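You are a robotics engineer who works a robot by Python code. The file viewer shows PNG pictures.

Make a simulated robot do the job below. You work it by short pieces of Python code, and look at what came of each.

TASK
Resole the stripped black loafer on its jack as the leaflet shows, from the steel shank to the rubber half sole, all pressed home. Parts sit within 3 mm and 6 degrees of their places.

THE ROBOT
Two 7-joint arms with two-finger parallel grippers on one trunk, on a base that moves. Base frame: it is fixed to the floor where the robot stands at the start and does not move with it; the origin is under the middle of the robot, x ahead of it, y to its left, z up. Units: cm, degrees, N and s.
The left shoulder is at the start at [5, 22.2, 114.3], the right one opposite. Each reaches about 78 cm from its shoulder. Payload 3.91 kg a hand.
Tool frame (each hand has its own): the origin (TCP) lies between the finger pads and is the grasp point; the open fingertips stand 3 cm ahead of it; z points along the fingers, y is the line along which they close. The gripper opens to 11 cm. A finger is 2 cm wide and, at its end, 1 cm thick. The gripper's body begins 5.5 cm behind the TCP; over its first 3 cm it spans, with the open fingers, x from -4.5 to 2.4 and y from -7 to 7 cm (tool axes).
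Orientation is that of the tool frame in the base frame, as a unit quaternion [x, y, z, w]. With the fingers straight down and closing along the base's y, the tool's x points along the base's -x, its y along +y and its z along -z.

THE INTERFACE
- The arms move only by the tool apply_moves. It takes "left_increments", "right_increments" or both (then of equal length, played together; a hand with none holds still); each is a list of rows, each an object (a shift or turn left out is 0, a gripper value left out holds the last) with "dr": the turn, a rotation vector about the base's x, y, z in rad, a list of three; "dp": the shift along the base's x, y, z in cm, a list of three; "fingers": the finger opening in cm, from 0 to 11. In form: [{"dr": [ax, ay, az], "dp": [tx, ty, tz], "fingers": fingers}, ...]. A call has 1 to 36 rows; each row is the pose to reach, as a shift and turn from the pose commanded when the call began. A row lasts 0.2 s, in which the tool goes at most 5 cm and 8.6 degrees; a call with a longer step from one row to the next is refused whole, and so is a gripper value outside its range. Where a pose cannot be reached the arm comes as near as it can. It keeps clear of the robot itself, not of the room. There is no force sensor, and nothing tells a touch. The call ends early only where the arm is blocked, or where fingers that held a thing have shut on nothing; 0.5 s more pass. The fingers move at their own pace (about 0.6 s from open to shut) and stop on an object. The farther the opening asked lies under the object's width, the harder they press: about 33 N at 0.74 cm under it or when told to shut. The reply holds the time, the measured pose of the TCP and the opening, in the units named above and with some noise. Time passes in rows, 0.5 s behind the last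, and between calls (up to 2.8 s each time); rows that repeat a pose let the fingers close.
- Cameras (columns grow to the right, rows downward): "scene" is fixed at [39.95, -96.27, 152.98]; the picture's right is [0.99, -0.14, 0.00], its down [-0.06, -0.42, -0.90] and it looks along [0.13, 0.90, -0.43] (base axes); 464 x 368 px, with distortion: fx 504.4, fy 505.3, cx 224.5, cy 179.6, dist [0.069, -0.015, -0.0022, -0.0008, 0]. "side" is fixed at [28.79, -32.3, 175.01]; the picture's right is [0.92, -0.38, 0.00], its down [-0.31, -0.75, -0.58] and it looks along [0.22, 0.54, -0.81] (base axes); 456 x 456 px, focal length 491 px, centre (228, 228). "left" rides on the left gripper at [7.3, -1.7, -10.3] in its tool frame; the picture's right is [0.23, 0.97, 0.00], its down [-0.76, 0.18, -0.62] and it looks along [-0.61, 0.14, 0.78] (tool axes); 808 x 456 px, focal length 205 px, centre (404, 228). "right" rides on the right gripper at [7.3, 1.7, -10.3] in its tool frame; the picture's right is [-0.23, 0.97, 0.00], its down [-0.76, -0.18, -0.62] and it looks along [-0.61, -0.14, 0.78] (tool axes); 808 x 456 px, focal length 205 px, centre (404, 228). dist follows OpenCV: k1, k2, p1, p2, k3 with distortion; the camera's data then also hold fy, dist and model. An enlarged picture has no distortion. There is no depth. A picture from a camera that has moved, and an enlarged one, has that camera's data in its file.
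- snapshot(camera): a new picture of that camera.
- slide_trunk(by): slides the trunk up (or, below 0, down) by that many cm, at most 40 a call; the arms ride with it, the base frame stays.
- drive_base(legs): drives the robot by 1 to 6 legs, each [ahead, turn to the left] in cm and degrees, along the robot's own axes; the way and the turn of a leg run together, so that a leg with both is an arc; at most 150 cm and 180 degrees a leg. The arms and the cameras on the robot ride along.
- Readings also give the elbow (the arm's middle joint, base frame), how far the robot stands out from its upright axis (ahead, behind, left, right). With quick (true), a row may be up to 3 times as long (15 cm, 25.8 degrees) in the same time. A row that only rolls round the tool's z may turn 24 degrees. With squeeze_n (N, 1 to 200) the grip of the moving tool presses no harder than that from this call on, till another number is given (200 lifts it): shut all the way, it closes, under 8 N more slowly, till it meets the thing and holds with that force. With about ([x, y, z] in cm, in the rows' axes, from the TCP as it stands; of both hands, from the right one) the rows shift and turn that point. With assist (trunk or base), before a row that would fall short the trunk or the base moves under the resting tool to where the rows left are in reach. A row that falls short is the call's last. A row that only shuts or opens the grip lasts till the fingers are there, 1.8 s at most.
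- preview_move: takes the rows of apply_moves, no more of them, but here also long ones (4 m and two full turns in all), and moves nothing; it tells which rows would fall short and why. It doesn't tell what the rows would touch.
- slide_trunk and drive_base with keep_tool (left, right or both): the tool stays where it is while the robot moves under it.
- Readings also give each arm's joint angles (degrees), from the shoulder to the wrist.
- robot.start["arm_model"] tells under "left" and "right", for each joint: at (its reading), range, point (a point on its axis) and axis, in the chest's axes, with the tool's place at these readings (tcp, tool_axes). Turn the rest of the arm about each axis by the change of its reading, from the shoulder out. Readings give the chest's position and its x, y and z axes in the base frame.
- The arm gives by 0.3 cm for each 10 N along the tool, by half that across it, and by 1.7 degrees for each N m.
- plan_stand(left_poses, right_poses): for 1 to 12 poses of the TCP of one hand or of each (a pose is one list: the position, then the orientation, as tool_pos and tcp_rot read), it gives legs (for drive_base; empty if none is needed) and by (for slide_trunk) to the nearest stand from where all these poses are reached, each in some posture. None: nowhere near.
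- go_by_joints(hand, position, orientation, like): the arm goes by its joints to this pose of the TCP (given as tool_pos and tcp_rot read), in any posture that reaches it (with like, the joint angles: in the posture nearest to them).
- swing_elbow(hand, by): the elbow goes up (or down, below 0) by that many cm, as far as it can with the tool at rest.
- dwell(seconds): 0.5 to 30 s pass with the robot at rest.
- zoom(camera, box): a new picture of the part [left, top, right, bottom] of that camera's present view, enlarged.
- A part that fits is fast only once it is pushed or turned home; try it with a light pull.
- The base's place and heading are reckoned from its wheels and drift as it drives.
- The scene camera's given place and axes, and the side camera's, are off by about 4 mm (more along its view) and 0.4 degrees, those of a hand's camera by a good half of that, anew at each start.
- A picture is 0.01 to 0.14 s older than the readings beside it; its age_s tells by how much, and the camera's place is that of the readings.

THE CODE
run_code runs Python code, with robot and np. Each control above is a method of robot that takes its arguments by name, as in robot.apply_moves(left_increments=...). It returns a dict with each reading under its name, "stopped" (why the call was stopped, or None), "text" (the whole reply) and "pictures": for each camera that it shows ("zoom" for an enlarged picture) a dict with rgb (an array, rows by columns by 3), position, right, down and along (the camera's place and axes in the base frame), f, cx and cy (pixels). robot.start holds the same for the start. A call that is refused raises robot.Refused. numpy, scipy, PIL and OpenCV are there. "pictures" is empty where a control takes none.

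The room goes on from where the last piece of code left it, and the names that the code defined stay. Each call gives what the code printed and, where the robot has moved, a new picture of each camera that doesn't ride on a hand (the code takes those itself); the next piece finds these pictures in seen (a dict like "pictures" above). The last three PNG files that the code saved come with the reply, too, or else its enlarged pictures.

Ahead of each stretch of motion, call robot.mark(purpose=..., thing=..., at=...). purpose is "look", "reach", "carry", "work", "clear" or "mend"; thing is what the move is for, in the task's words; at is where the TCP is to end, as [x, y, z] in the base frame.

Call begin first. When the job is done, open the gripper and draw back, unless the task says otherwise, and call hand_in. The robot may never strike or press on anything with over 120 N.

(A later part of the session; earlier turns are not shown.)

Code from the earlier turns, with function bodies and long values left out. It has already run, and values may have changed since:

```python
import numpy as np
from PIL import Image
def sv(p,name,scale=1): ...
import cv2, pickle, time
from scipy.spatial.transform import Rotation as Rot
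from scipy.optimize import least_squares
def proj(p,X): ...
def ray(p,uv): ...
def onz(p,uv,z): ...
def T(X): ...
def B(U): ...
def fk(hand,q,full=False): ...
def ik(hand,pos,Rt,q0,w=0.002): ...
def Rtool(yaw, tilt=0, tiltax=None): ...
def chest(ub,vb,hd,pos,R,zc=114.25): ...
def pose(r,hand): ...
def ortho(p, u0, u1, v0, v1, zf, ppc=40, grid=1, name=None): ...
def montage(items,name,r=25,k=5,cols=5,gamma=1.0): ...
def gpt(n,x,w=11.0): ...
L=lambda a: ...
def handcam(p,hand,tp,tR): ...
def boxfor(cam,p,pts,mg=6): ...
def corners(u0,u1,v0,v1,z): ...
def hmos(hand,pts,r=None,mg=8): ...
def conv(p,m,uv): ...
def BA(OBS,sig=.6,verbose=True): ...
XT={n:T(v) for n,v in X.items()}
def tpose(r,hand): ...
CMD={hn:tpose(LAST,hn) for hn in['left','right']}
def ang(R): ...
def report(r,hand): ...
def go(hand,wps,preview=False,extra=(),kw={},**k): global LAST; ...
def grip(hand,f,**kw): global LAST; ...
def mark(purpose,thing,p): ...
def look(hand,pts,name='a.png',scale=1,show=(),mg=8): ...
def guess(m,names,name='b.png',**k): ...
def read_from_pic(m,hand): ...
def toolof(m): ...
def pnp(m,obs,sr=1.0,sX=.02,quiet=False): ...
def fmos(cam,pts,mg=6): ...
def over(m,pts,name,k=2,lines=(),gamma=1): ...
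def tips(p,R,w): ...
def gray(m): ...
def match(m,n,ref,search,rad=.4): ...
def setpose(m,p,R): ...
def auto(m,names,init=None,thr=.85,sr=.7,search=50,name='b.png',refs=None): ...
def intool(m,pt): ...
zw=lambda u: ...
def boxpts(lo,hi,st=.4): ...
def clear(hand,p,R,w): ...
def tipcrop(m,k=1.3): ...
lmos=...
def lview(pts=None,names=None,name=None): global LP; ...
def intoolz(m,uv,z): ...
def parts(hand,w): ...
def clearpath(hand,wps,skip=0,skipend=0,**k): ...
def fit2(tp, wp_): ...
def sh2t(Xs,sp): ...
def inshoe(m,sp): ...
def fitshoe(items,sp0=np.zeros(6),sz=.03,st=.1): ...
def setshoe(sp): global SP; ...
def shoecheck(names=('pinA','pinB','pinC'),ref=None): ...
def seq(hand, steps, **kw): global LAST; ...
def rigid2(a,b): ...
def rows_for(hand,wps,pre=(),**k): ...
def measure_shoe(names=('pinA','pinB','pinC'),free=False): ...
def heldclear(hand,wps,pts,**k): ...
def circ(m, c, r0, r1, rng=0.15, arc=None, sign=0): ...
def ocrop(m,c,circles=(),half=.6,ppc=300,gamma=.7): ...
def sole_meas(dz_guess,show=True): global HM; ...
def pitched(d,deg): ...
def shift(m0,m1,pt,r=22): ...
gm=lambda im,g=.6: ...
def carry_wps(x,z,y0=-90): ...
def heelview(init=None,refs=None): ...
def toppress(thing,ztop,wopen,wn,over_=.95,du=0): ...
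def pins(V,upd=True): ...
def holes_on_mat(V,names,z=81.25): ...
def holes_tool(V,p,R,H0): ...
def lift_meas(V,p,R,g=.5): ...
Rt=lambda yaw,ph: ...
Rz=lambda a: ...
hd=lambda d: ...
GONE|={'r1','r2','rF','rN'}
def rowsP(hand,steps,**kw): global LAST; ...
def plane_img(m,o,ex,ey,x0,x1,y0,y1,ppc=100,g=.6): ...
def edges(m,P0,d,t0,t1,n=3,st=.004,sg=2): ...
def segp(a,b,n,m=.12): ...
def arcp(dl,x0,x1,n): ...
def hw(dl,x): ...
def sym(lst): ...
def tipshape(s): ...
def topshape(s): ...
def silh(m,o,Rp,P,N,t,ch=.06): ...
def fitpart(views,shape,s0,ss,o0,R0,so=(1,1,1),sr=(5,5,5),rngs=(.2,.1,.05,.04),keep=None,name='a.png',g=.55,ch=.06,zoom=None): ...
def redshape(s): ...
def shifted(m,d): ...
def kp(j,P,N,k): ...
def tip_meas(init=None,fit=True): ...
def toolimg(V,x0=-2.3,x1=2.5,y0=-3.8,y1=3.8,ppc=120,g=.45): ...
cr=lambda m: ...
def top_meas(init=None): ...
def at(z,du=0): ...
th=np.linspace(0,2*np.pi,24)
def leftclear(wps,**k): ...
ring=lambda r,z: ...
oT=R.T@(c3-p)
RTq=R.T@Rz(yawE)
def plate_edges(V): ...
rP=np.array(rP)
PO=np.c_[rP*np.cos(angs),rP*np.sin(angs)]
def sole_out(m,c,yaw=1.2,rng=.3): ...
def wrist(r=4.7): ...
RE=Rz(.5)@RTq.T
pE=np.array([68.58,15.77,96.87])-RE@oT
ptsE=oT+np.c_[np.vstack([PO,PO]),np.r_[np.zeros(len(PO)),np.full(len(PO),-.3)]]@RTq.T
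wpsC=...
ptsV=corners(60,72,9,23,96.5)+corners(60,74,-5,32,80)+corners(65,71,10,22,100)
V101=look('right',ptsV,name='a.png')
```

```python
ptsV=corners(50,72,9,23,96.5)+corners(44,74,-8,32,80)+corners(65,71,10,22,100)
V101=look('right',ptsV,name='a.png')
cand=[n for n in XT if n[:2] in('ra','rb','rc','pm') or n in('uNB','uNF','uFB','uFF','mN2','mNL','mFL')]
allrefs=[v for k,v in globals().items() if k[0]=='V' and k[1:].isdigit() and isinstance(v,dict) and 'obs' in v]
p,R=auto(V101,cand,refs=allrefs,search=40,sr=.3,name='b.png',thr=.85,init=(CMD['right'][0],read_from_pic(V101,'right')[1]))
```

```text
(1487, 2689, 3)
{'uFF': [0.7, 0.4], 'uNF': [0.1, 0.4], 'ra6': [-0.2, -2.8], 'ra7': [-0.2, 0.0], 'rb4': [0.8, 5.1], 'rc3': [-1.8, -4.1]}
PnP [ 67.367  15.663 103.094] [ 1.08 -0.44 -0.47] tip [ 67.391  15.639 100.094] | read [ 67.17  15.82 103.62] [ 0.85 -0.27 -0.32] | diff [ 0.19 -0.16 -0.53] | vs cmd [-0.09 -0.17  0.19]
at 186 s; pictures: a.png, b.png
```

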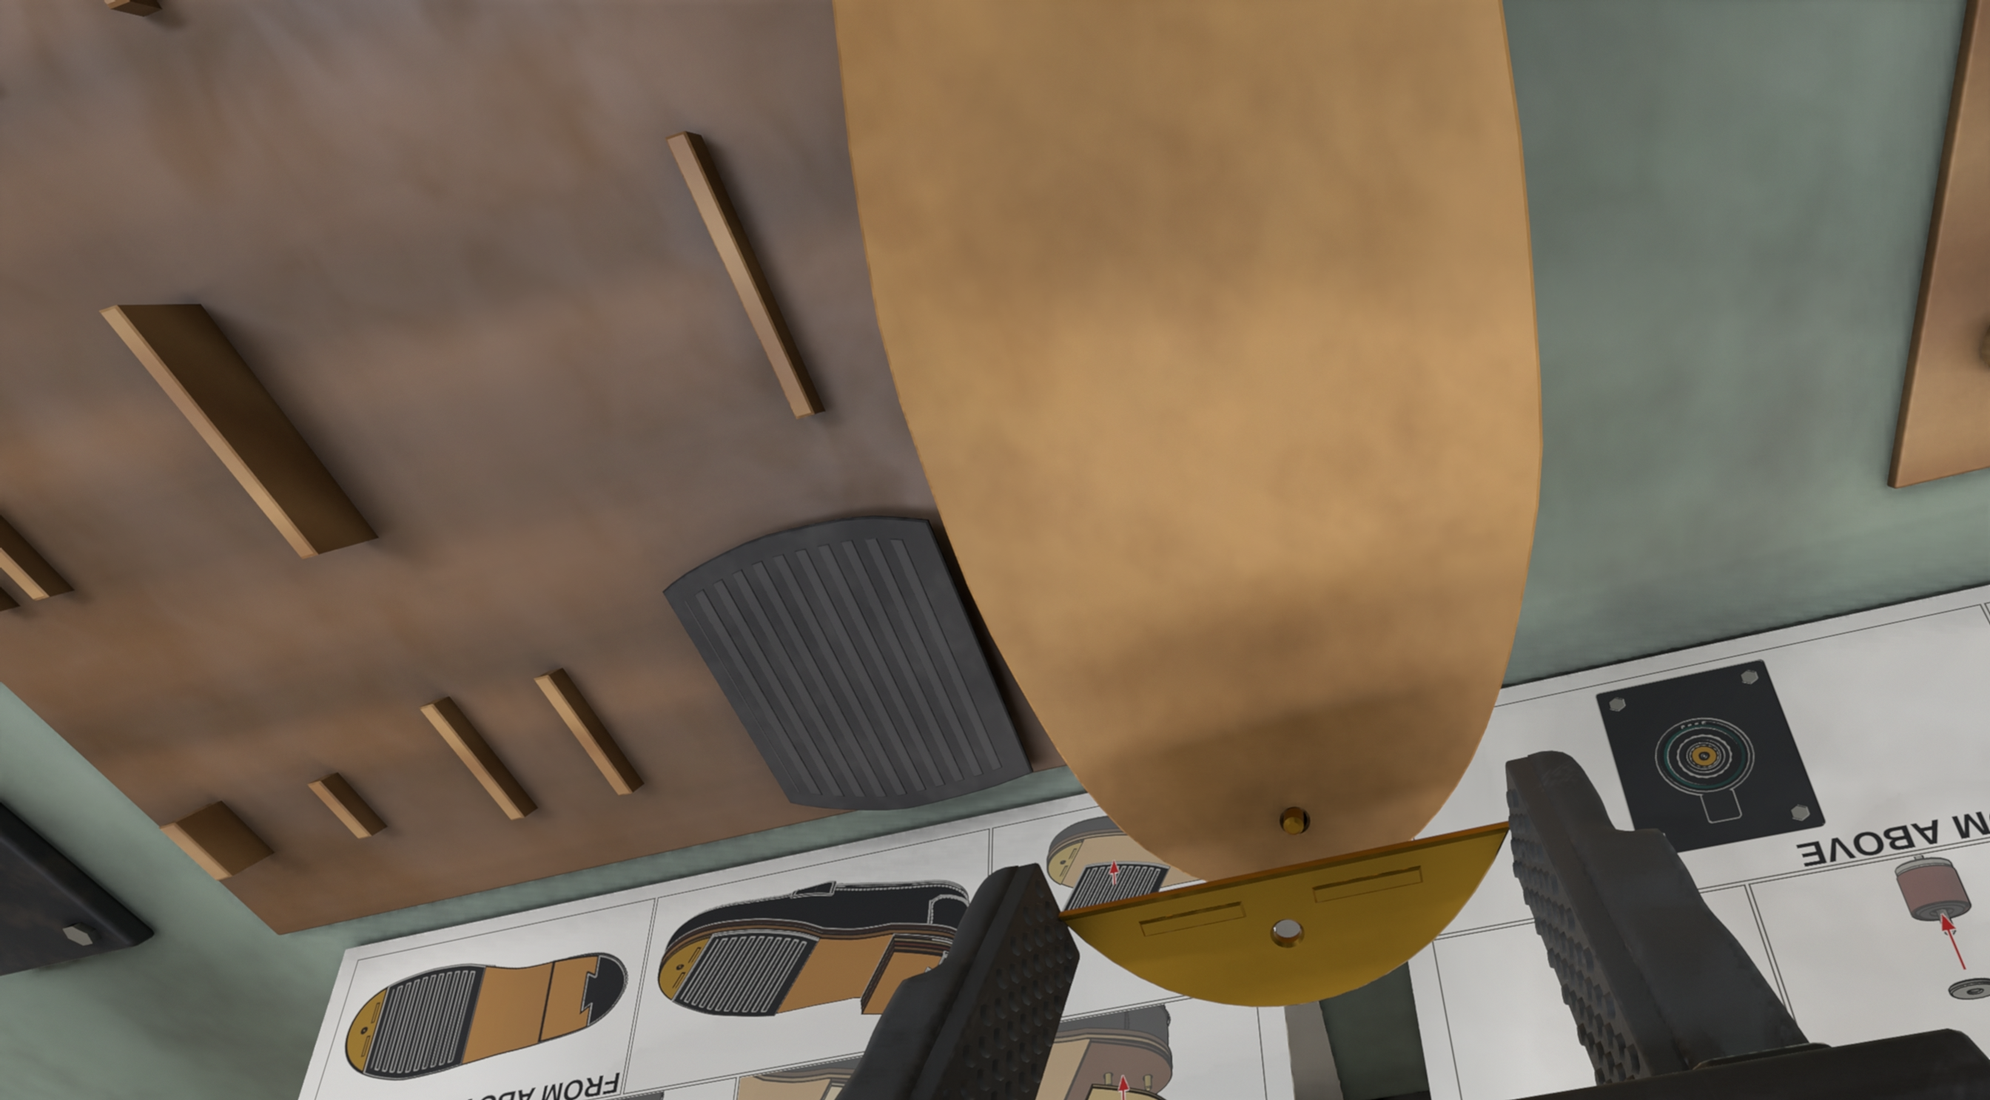

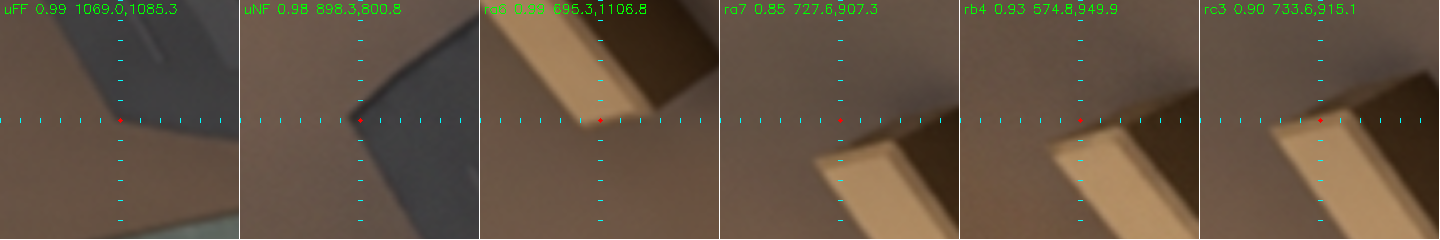

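```python
def avgread(n=12):
    ps=[];Rs=[]
    for _ in range(n):
        r_=robot.snapshot(camera='right');pp,RR=read_from_pic(r_['pictures']['right'],'right');ps.append(pp);Rs.append(RR)
    return np.mean(ps,0),Rot.from_matrix(np.array(Rs)).mean().as_matrix()
pr,Rr=avgread();print(pr,ang(Rr))
pts2=corners(64,72,10,22,95.5)+corners(64,72,10,22,103)
ML1=lmos(pts2);S1_=fmos('scene',pts2);SD1=fmos('side',pts2)
def plate_lines(p,R):
    return [p+(oT+np.c_[np.vstack([PO,[[-1.11,3.84],[-1.11,-3.68]],PO[:1]]),np.zeros(len(PO)+3)]@RTq.T)@R.T]
over(ML1,tips(p,R,7.6),'a.png',3,lines=plate_lines(p,R),gamma=.8)
over(S1_,tips(p,R,7.6),'b.png',4,lines=plate_lines(p,R),gamma=.8)
c0=XT['pinC']
Image.fromarray(np.hstack([ocrop(V101,np.array([c0[0],c0[1],z]),[(c0,r_,(0,255,255))],half=.8,ppc=300) for z,r_ in((96.57,.285),(96.85,.13))])).save('c.png')
```

```text
[ 67.1733838   15.82333206 103.62415319] [ 0.85 -0.27 -0.32]
at 186 s; pictures: b.png, c.png
```

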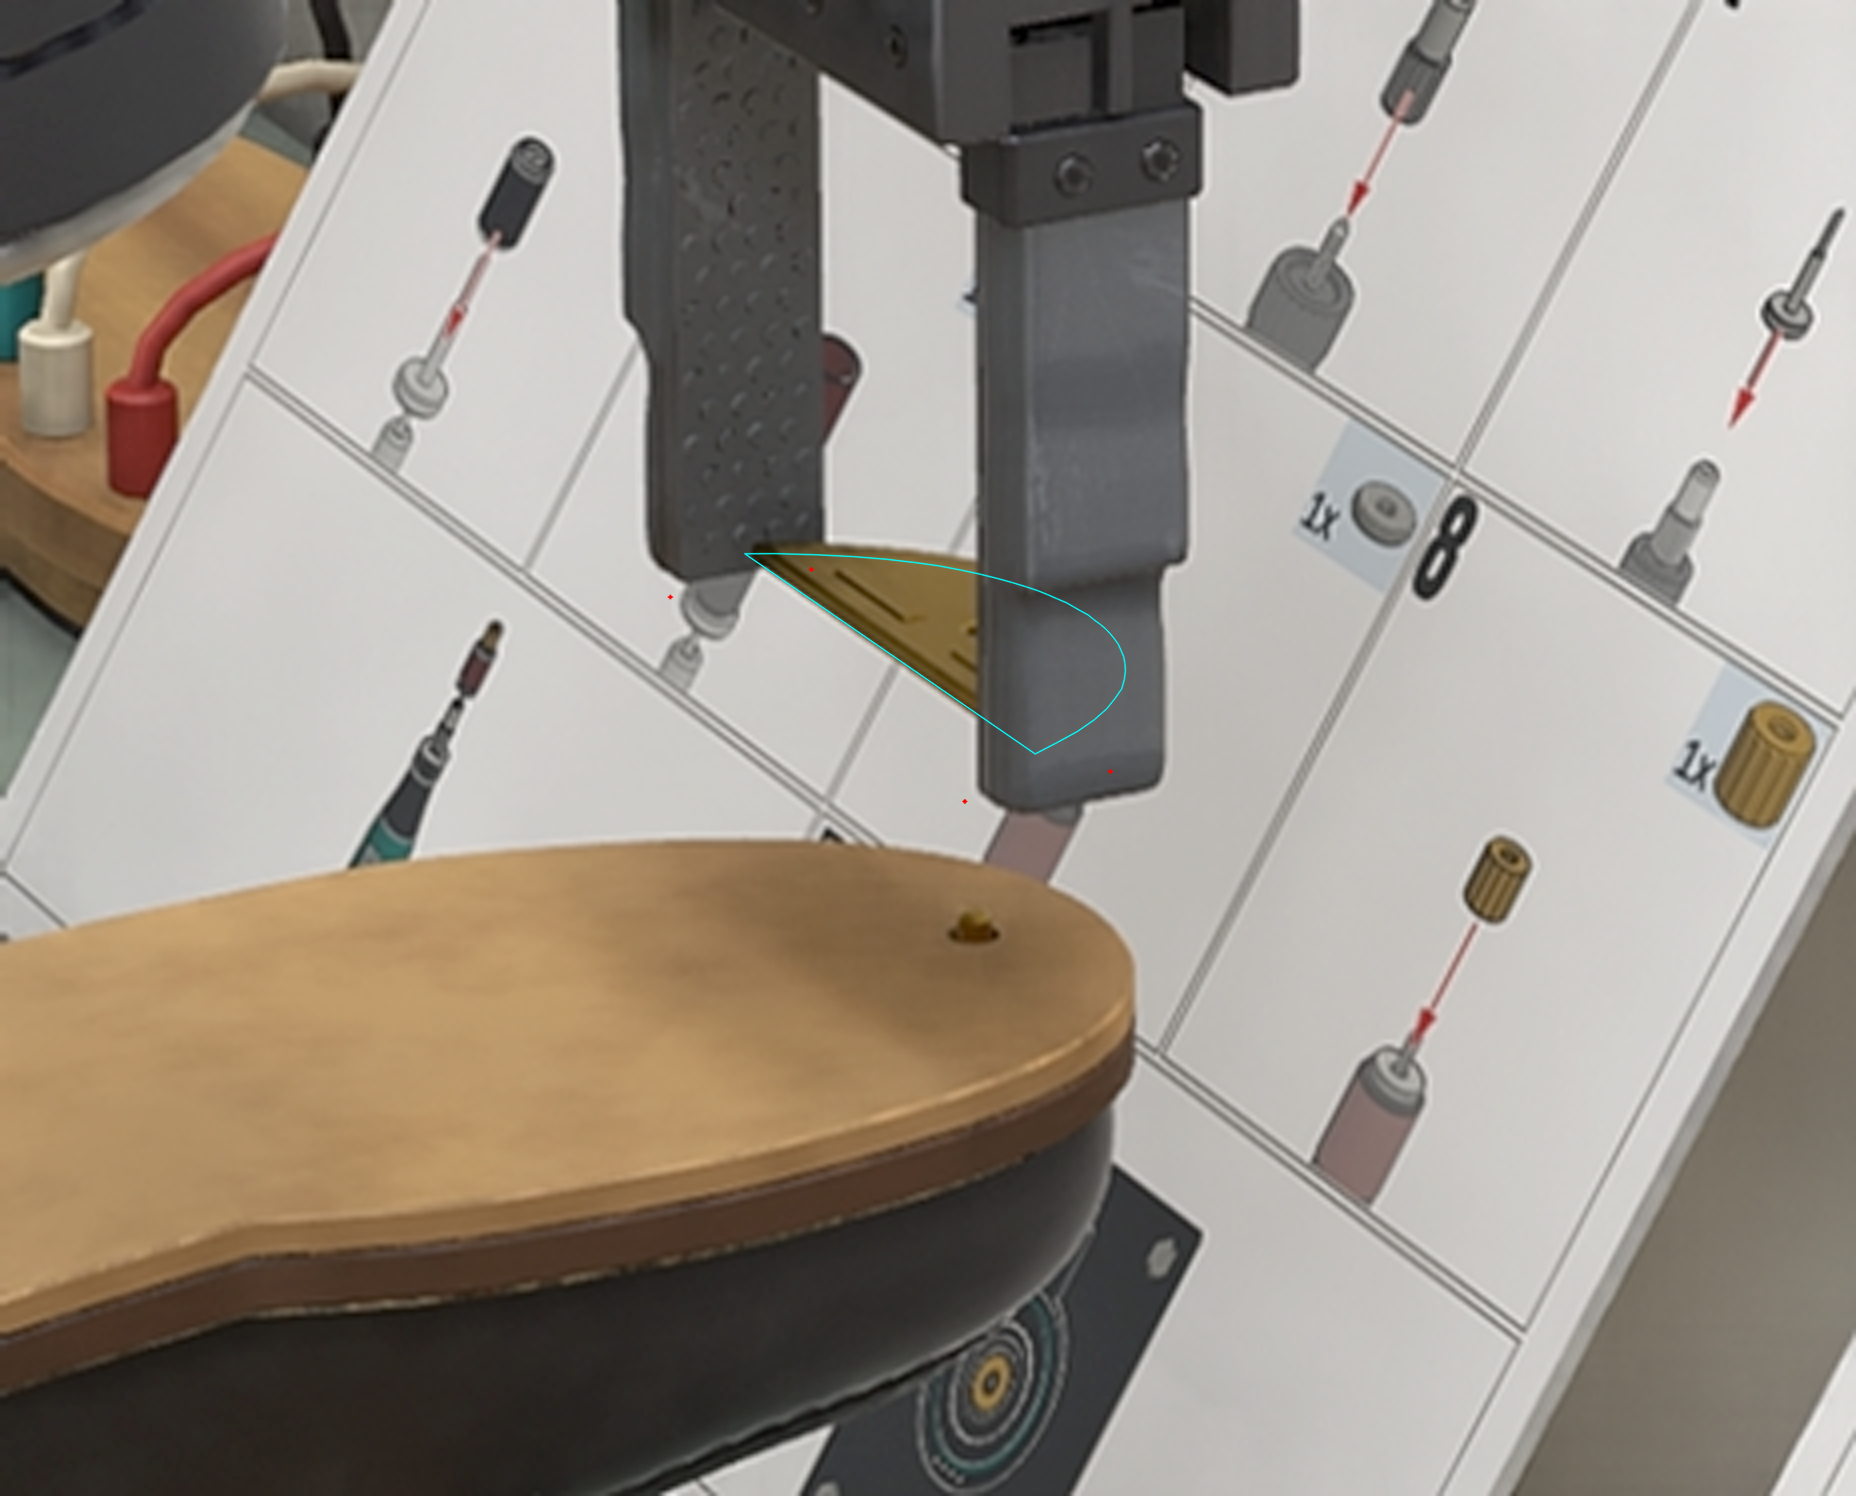

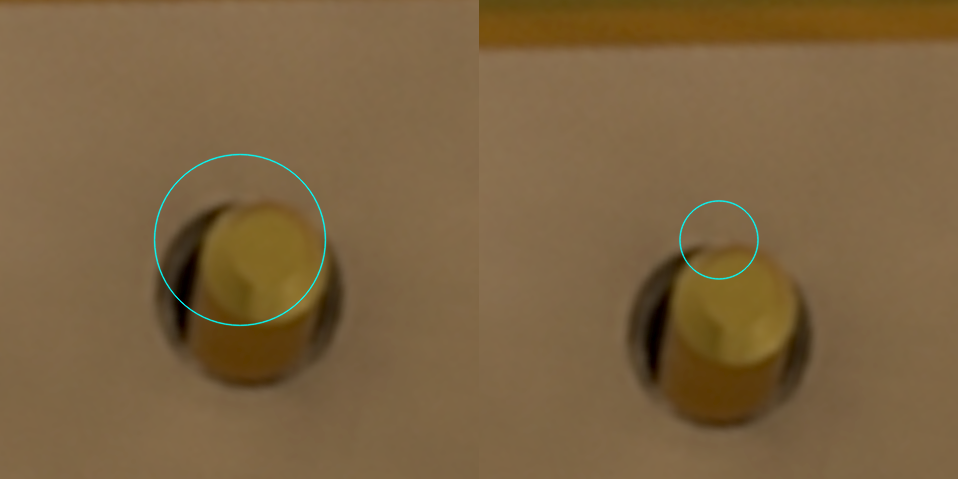

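```python
R=Rz(0)@Rr
setpose(V101,p,R)
ch,rh,_=circ(V101,np.array([68.4,15.75,96.57]),.29,.33,rng=.2,sign=1,arc=(30,330));print(ch,rh)
p=p+np.array([68.58,15.79,96.57])-ch;setpose(V101,p,R);print(p,p-pr)
print(ML1['rgb'].shape)
over(ML1,tips(p,R,7.6)+[p+R@oT,XT['pinC']],'a.png',1990/max(ML1['rgb'].shape),lines=plate_lines(p,R),gamma=.8)
over(S1_,tips(p,R,7.6)+[p+R@oT,XT['pinC']],'b.png',4,lines=plate_lines(p,R),gamma=.8)
over(SD1,tips(p,R,7.6)+[p+R@oT,XT['pinC']],'c.png',3,lines=plate_lines(p,R),gamma=.8)
```

```text
[68.38  15.751 96.57 ] 0.317
[ 67.56725023  15.70208487 103.09396012] [ 0.39386643 -0.1212472  -0.53019307]
(601, 928, 3)
at 186 s; pictures: a.png, b.png, c.png
```

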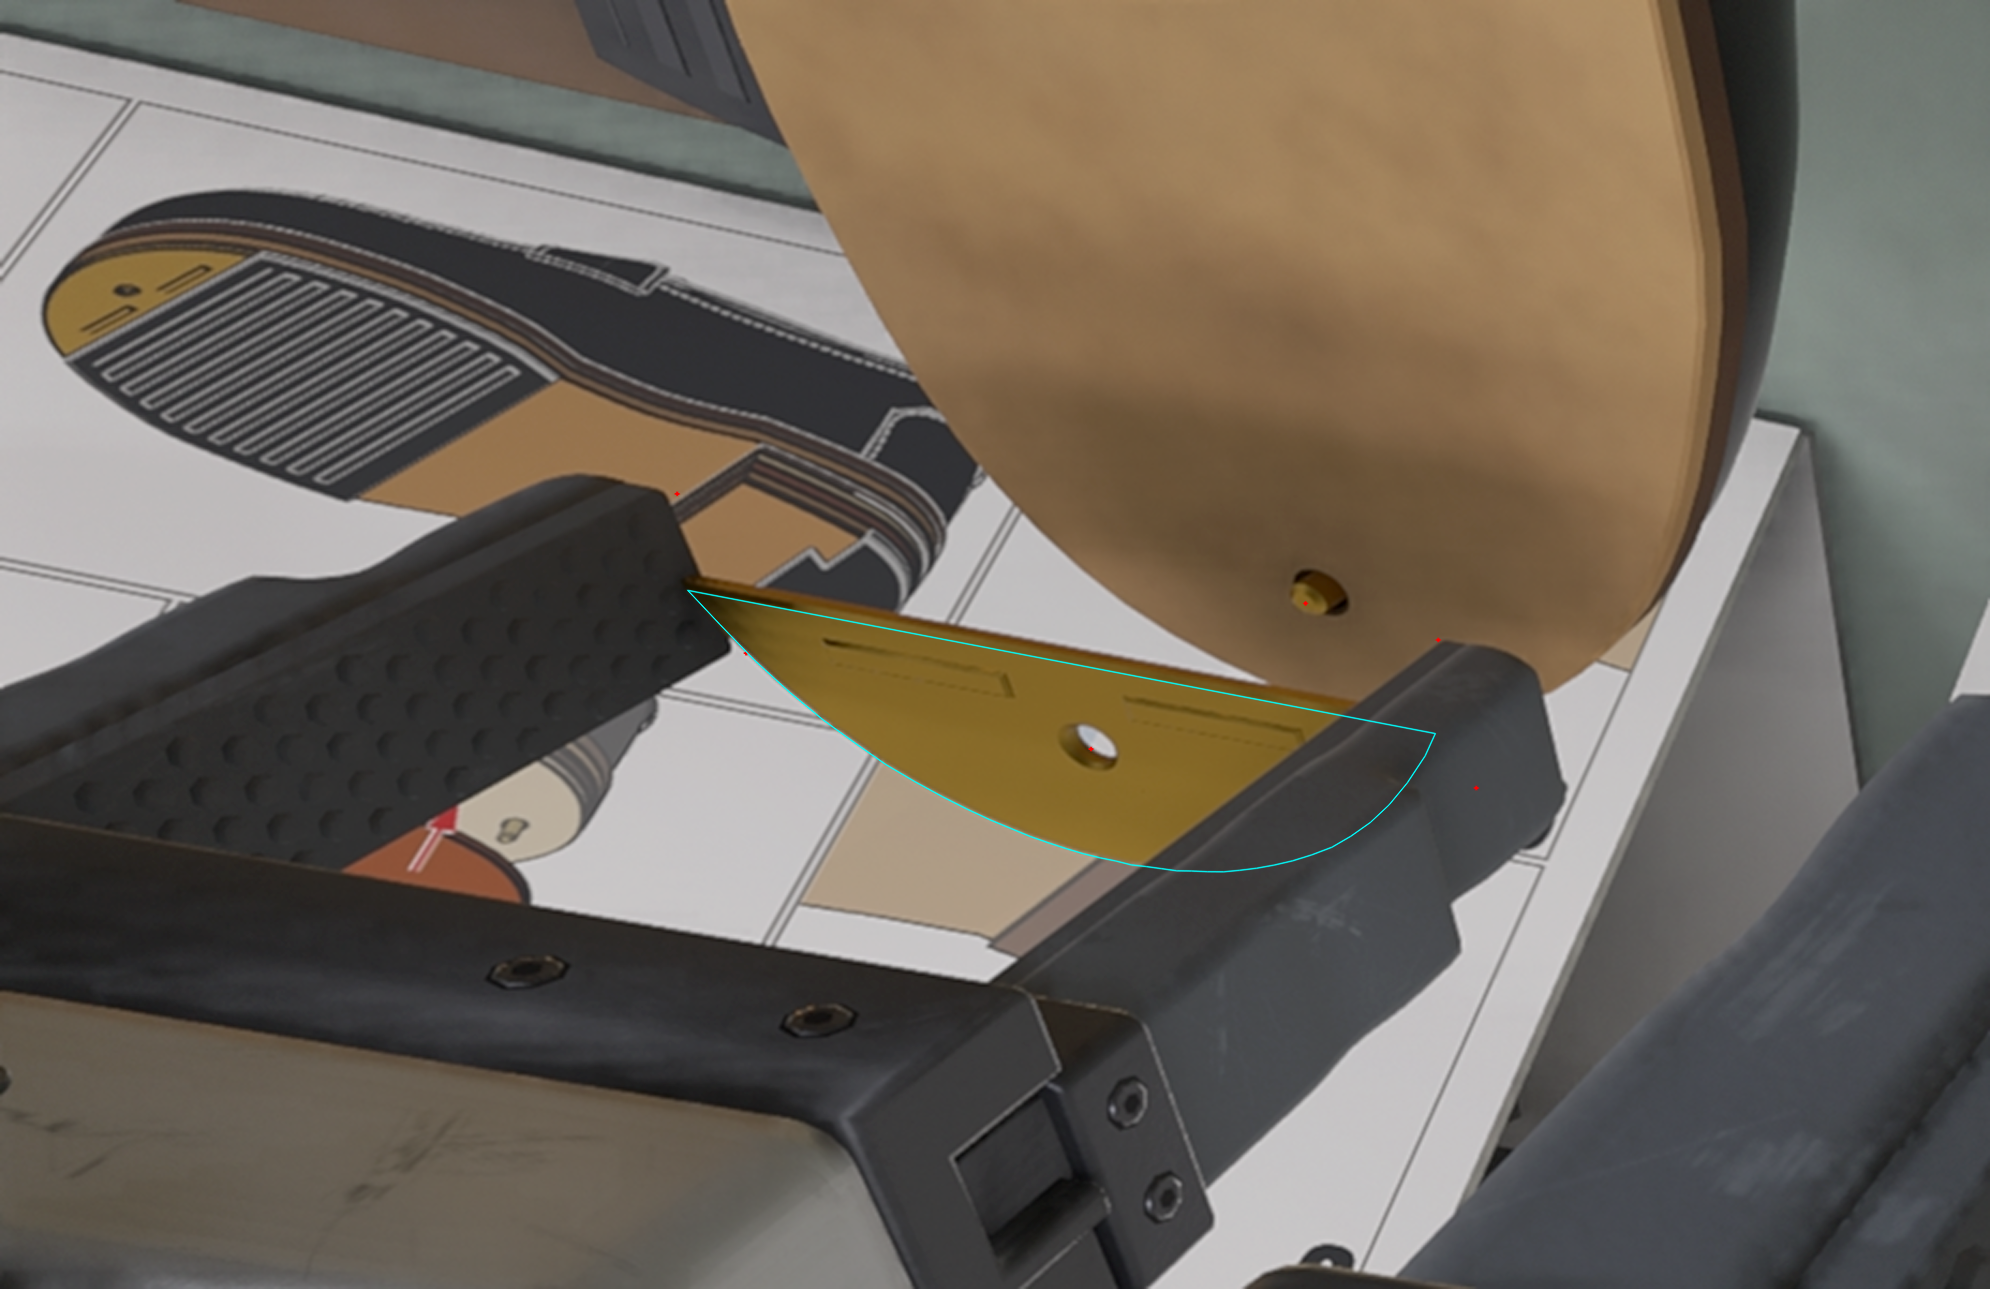

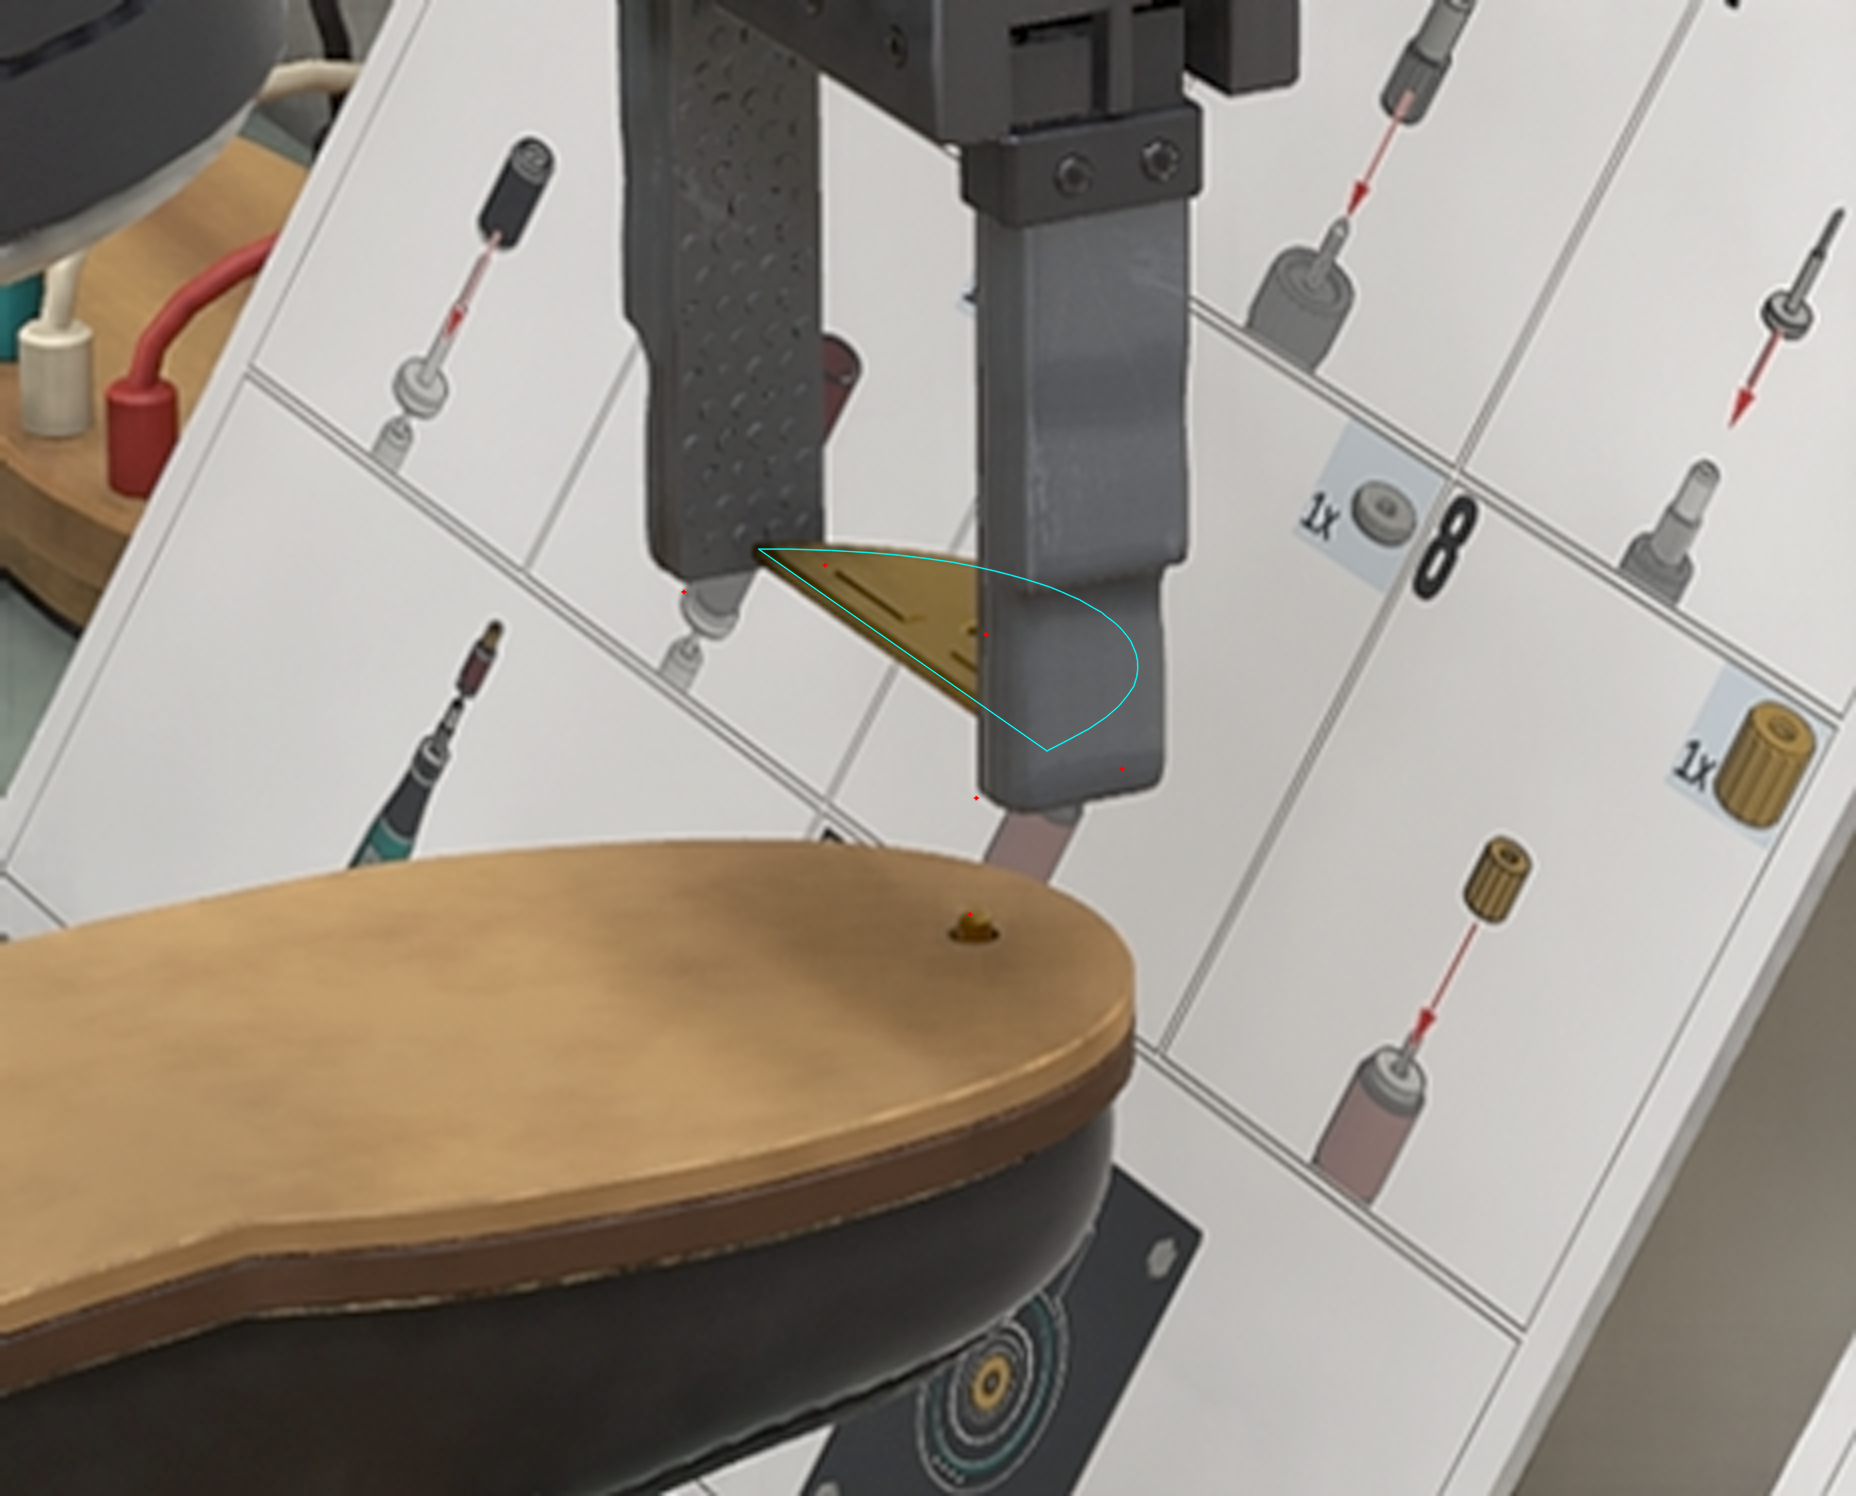

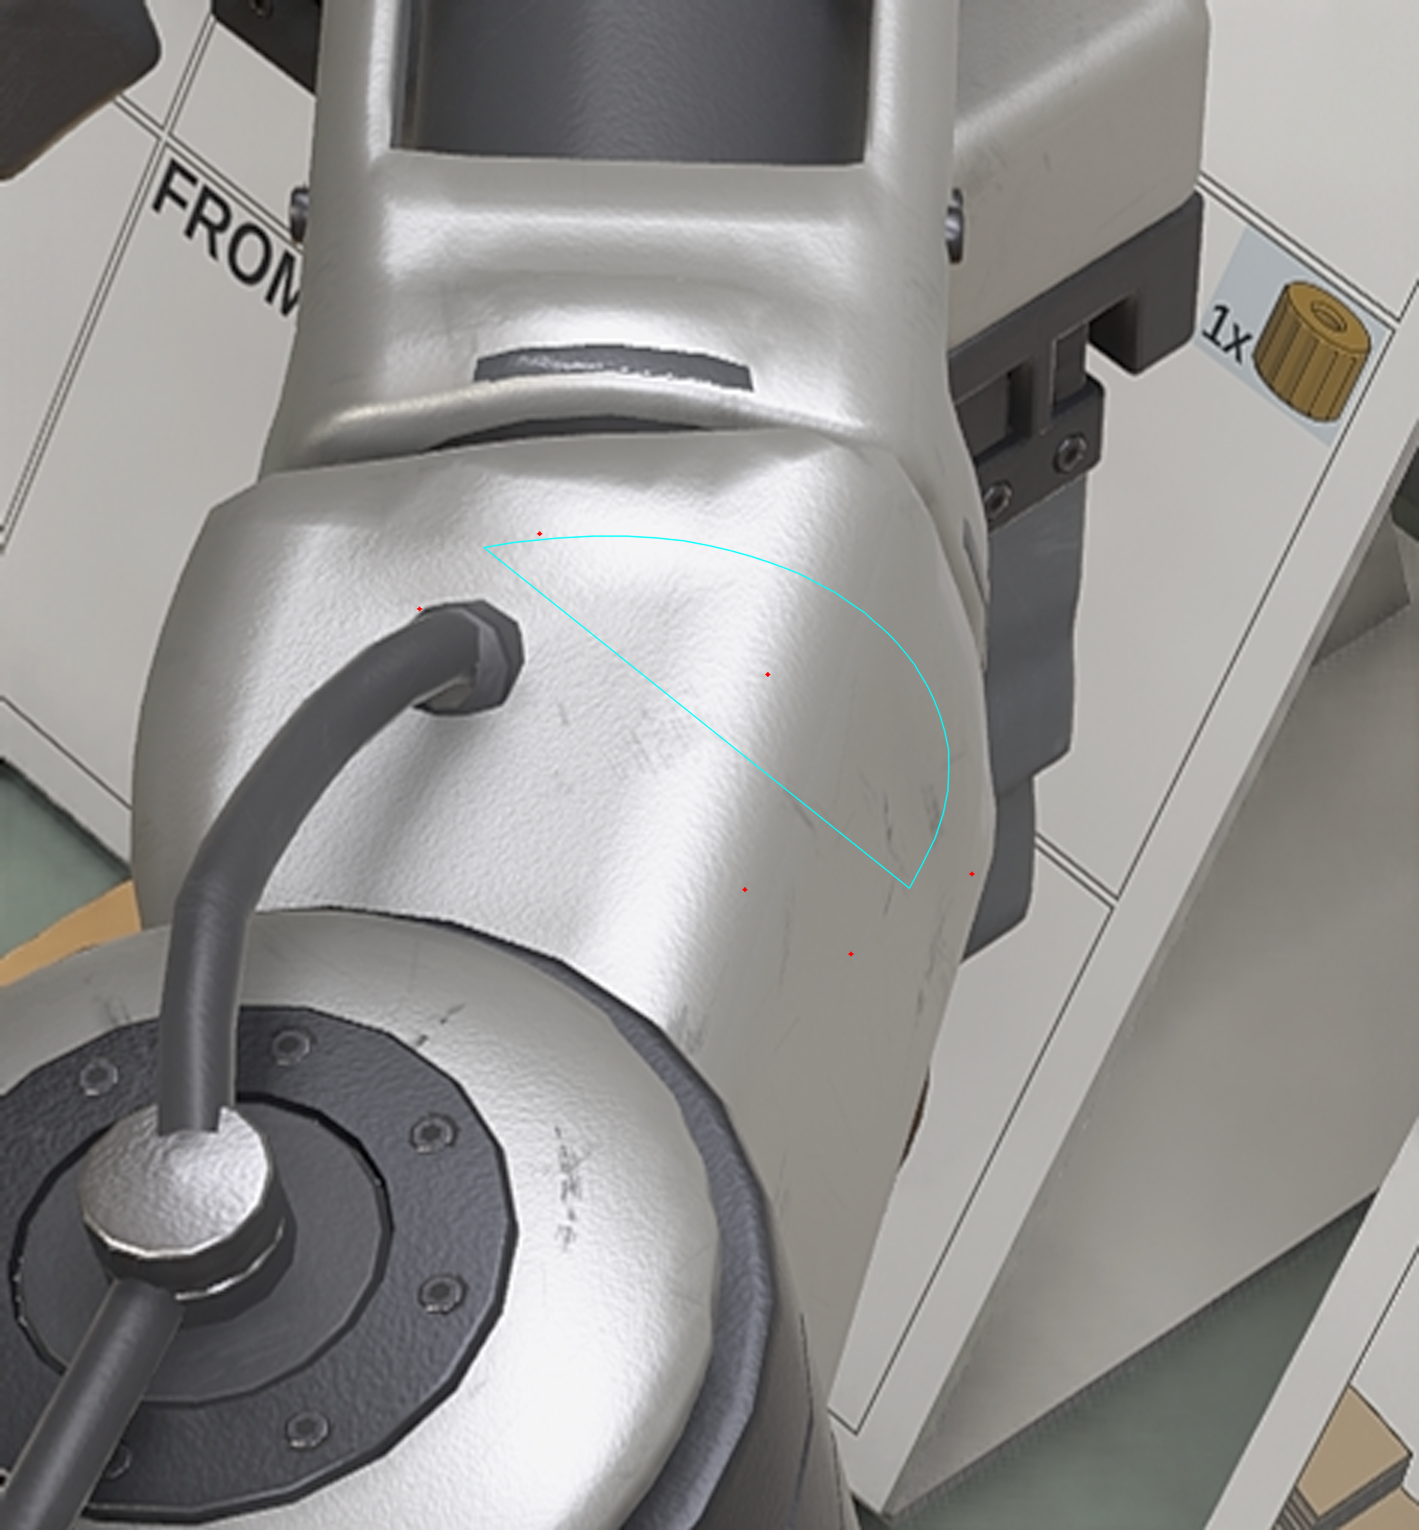

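```python
def lhole(ML,p,R):
    c,r_,s_=circ(ML,p+R@oT,.28,.31,rng=.2);return c,r_
cLs,rLs,_=circ(ML1,np.array([68.56,15.8,96.57]),.30,.32,rng=.1,sign=1,arc=(0,270));print('sole hole left',cLs,rLs)
cLp,rLp=lhole(ML1,p,R);print('plate hole left',cLp,rLp,p+R@oT)
# pin top by eye-checked circles
def crops(lst,name,half=.5,ppc=400): Image.fromarray(np.hstack([ocrop(m,np.array(c),[(np.array(c),r_,(0,255,255)) for r_ in rs],half=half,ppc=ppc,gamma=.7) for m,c,rs in lst])).save(name)
uvR=proj(V101,B(np.array([68.58,15.79,96.57])));uvLp=proj(ML1,B(cLp))
def res(x):
    setpose(V101,x,R);return np.r_[(proj(V101,B(cLs))-uvR)/65,(proj(ML1,B(x+R@oT))-uvLp)/35]
r_=least_squares(res,p);print(r_.x,r_.fun);p=r_.x;setpose(V101,p,R)
crops([(ML1,cLs,[.31]),(ML1,cLp,[.29]),(V101,cLs,[.317])],'a.png')
pc=np.array([cLs[0],cLs[1]-.02,96.85])
crops([(ML1,pc,[.12]),(V101,pc,[.12]),(ML1,pc-[0,0,.1],[.2]),(V101,pc-[0,0,.1],[.2])],'b.png')
```

```text
sole hole left [68.553 15.79  96.57 ] 0.313
plate hole left [ 68.68878503  15.59909757 100.48716755] 0.29300000000000004 [ 68.70578503  15.62209757 100.48716755]
[ 67.52566504  15.70560974 103.12538775] [-0.00045211 -0.00079677 -0.00007274 -0.00077205]
at 186 s; pictures: a.png, b.png
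```

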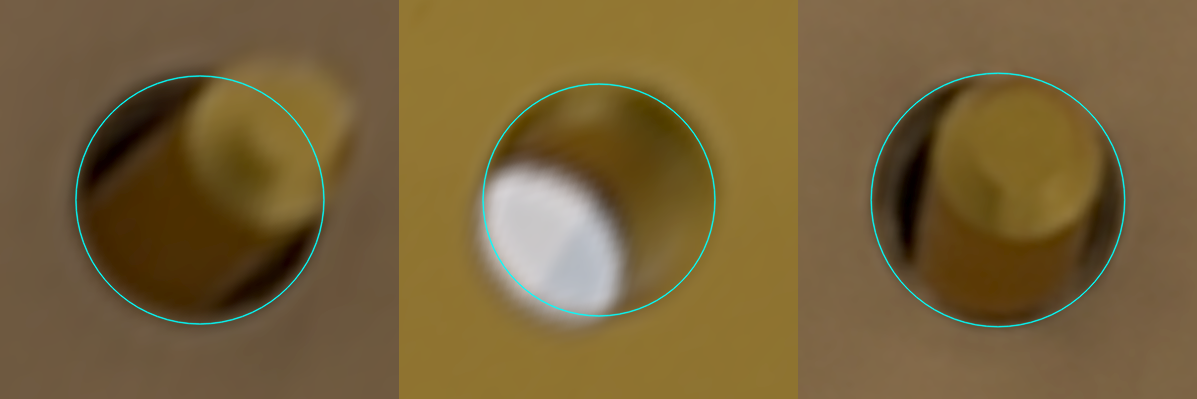

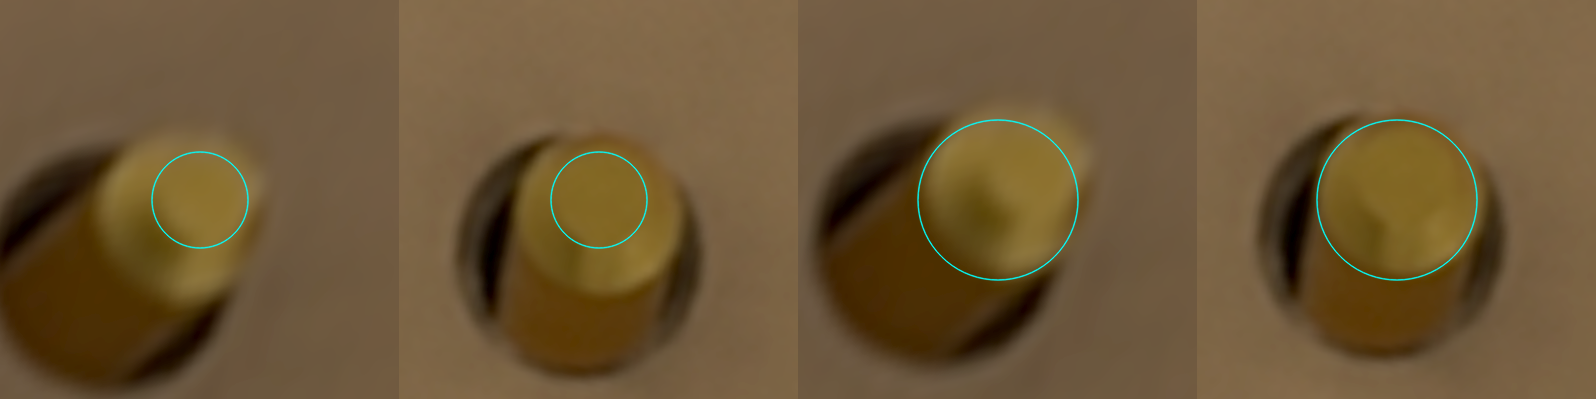

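```python
XT['pinC']=np.array([68.56,15.76,96.855]);XT['holeC']=cLs.copy()
# sole outline in V101: outer silhouette
cen=np.array([63.5,16,96.57]);aa=np.radians(np.r_[np.arange(-140,-15,2.5),np.arange(25,141,2.5)])
def ell(a): return 1/np.sqrt((np.cos(a)/(6.75 if abs(a)<np.pi/2 else 12))**2+(np.sin(a)/4.95)**2)
SO=[]
for a in aa:
    d=np.array([np.cos(a),np.sin(a),0]);r0=ell(a);SO.append(cen+d*edges(V101,cen,d,r0-.55,r0+.55,1,sg=3)[0][0])
SO=np.array(SO)
im=gm(ortho(V101,57,71,10,22,96.57,ppc=100,grid=0),.8).copy()
for q_ in SO: cv2.circle(im,(int((22-q_[1])*100),int((71-q_[0])*100)),2,(0,255,255),-1)
for q_ in XT['pinC'][:2]+PO@Rz(.5)[:2,:2].T: cv2.circle(im,(int((22-q_[1])*100),int((71-q_[0])*100)),2,(255,0,0),-1)
Image.fromarray(im).save('a.png')
for yw in (-.5,0,.5,1,1.5):
    d=sole_out(V101,cLs,yw,rng=.2)-rP;print(yw,d[:7].round(2),d[::-1][:7].round(2))
```

```text
-0.5 [0.2  0.16 0.16 0.14 0.12 0.14 0.12] [0.13 0.14 0.13 0.13 0.12 0.12 0.04]
0 [0.18 0.13 0.14 0.13 0.1  0.13 0.24] [0.16 0.16 0.16 0.14 0.14 0.14 0.09]
0.5 [0.15 0.11 0.11 0.12 0.09 0.11 0.2 ] [0.19 0.19 0.18 0.16 0.15 0.16 0.11]
1 [0.13 0.09 0.09 0.1  0.08 0.09 0.16] [0.22 0.22 0.21 0.18 0.17 0.17 0.22]
1.5 [0.1  0.07 0.06 0.28 0.07 0.07 0.14] [0.26 0.25 0.23 0.2  0.19 0.18 0.24]
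at 186 s; pictures: a.png
```

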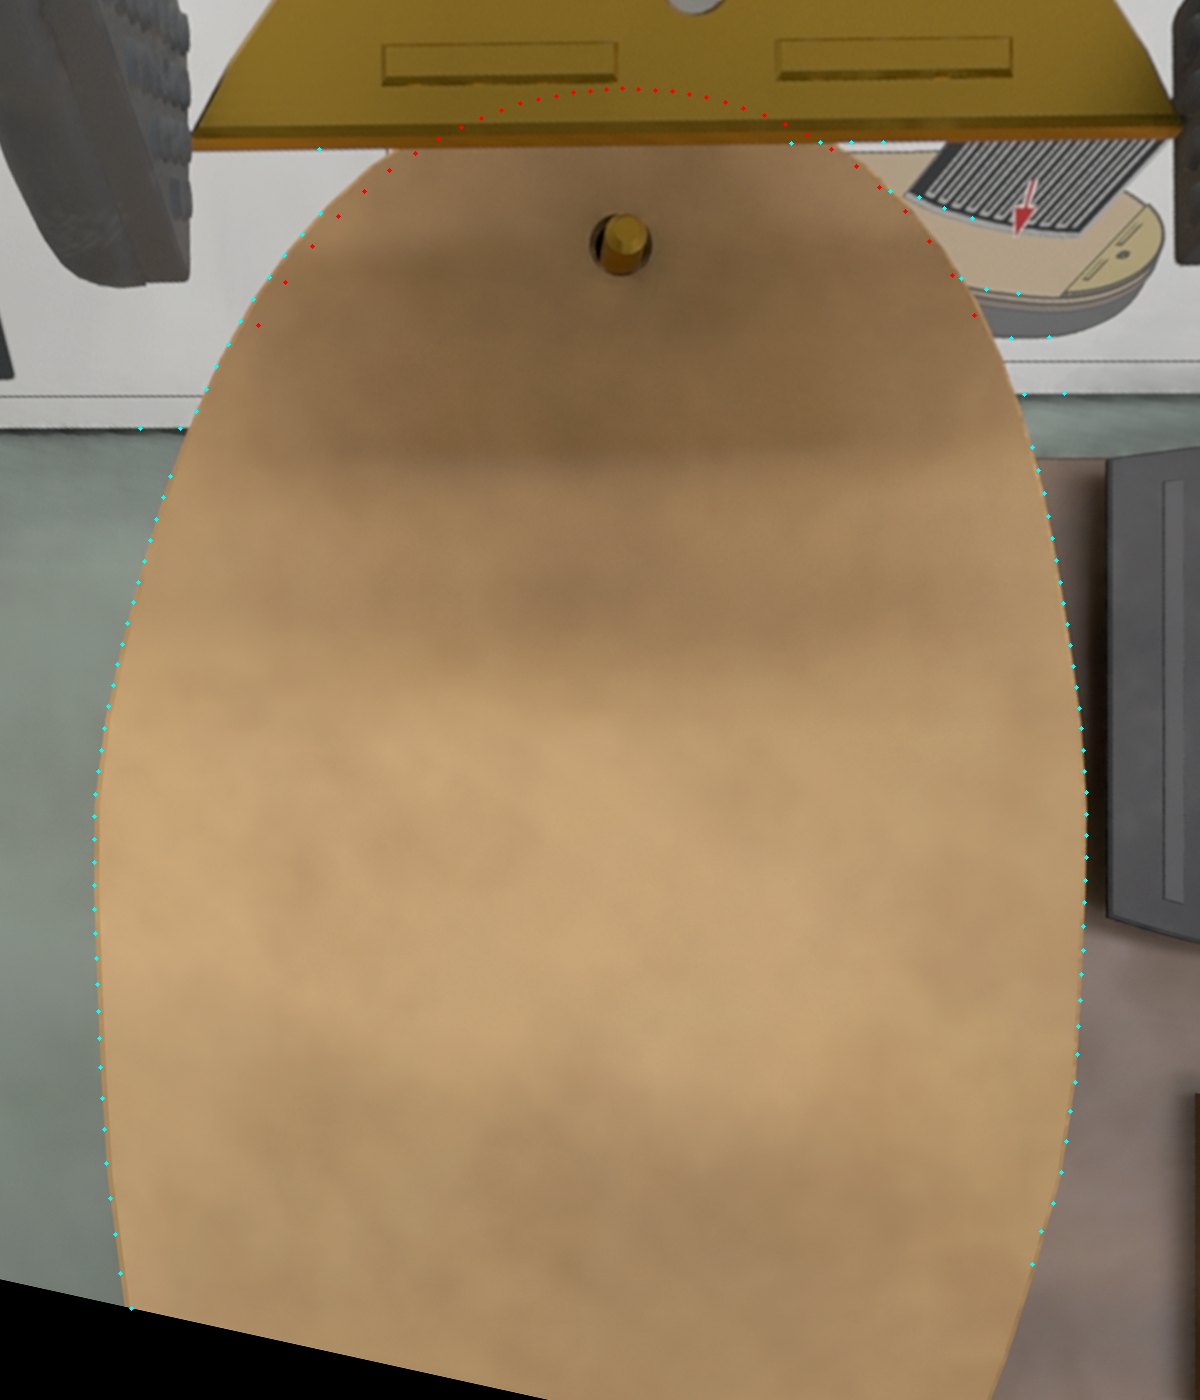

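```python
k_=1990/2689
LMT={'t1':((683,136),80.8),'t2':((805,416),80.8),'t3':((664,592),81.1),'t4':((791,803),81.1),'t5':((545,676),80.8),'t6':((628,793),80.8),'t7':((431,706),80.8),'t8':((516,818),80.8),'t9':((1892,485),80.1),'t10':((310,556),82.5)}
V101['obs']={}
for n,(uv,z) in LMT.items():
    uv=np.array(uv)/k_;XT[n]=T(onz(V101,uv,z));V101['obs'][n]=uv
def on_leaflet(m,uv):
    C=T(m['C']);d=T(ray(m,uv));nrm=np.array([26.4,0,-15.]);return C+d*((np.array([74,0,79.6])-C)@nrm/(d@nrm))
for n,uv in dict(t11=(1617,705),t12=(1749,677),t13=(364,1030),t14=(600,985)).items():
    uv=np.array(uv)/k_;XT[n]=on_leaflet(V101,uv);V101['obs'][n]=uv
nmT=list(V101['obs'])
SOk=SO[((SO[:,0]<66.5)&(SO[:,0]>59))|((SO[:,0]>66.85)&(SO[:,0]<68.9)&(SO[:,1]>18.5))]
def normals(Q):
    N=[]
    for q_ in Q:
        nb=Q[np.argsort(np.linalg.norm(Q-q_,axis=1))[:4]];t=np.linalg.svd(nb-nb.mean(0))[2][0];n_=np.array([t[1],-t[0],0]);N.append(n_*np.sign(n_@(q_-cen)))
    return np.array(N)
SOn=normals(SOk)
def solefit(V,umax=66.5,umin=0,quiet=False):
    # shift (u,v), turn and height of the sole as this view sees it
    k=(SOk[:,0]<umax)&(SOk[:,0]>umin);Q=SOk[k];N=SOn[k];d=np.array([(edges(V,q_,n_,-.2,.2,1,sg=3) or [(9,0)])[0][0] for q_,n_ in zip(Q,N)])
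    C=T(V['C']);r_=Q-XT['pinC'];A=np.c_[N[:,0],N[:,1],np.radians(1)*(N[:,1]*r_[:,0]-N[:,0]*r_[:,1]),((Q-C)[:,:2]*N[:,:2]).sum(1)/(C[2]-96.57)]
    s=least_squares(lambda x:np.r_[(A@x-d)/.008,x/[.2,.2,.5,.1]],np.zeros(4),loss='cauchy')
    if not quiet: print('sole du,dv,dyaw,dz',s.x.round(3),'med',np.median(abs(A@s.x-d)).round(3))
    return s.x
def toeview(init=None,umax=66.5):
    V=look('right',ptsV,name=None)
    p,R=auto(V,[n for n in nmT if n not in GONE],refs=[V101],search=40,sr=.3,name=None,init=init)
    s=solefit(V,umax);return V,p,R,s
CMD['right']=(p,R)
RE=Rz(.1)@RTq.T
pE=np.array([68.56,15.76,96.87])-RE@oT;print(pE)
go('right',[(np.array([pE[0],pE[1],100.05]),RE,None)],v=1.5)
V102,p,R,s=toeview();plate_edges(V102)
ML2=lmos(pts2);cLp,rLp=lhole(ML2,p,R);print('hole by hand',(p+R@oT).round(3),'by left',cLp.round(3),rLp)
sv(dict(rgb=gm(V102['rgb'],.8)),'a.png',1990/V102['rgb'].shape[1])
over(ML2,[p+R@oT,XT['pinC']],'b.png',1990/max(ML2['rgb'].shape),lines=plate_lines(p,R),gamma=.8)
```

```text
[67.43282793 15.83039564 99.48200202]
t 187.7 read [ 67.07  15.97 100.35] [0.41 0.06 0.36] cmd [ 67.43  15.83 100.05] [ 0.47 -0.03  0.06] w 7.56 q [  97.  -10.  -94.   38.  -81.   92. -132.] elbow [ 46.  -4. 118.] chest 114.35  
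(1658, 3077, 3)
{'t1': [-0.7, -0.2], 't2': [-0.1, 0.1], 't3': [0.1, -0.1], 't4': [0.0, -0.6], 't5': [0.1, -0.0], 't6': [0.2, -0.2], 't7': [0.1, -0.1], 't8': [0.1, 0.1], 't9': [-1.8, -0.8], 't10': [0.2, -0.1], 't11': [0.3, 1.1], 't12': [0.6, 1.0], 't13': [-0.7, 1.0], 't14': [0.6, -0.2]}
PnP [ 67.369  15.868 100.025] [0.48 0.21 0.28] tip [67.357 15.882 97.025] | read [ 67.03  16.1  100.45] [0.51 0.08 0.27] | diff [ 0.34 -0.23 -0.43] | vs cmd [-0.06  0.04 -0.02]
sole du,dv,dyaw,dz [ 0.021  0.007  0.03  -0.028] med 0.002
tip [1.532, 1.576, 1.548] chord [-1.1, -1.104, -1.112]
hole by hand [68.485 15.808 97.408] by left [68.489 15.776 97.408] 0.271
at 188 s; pictures: scene, side, a.png, b.png
```

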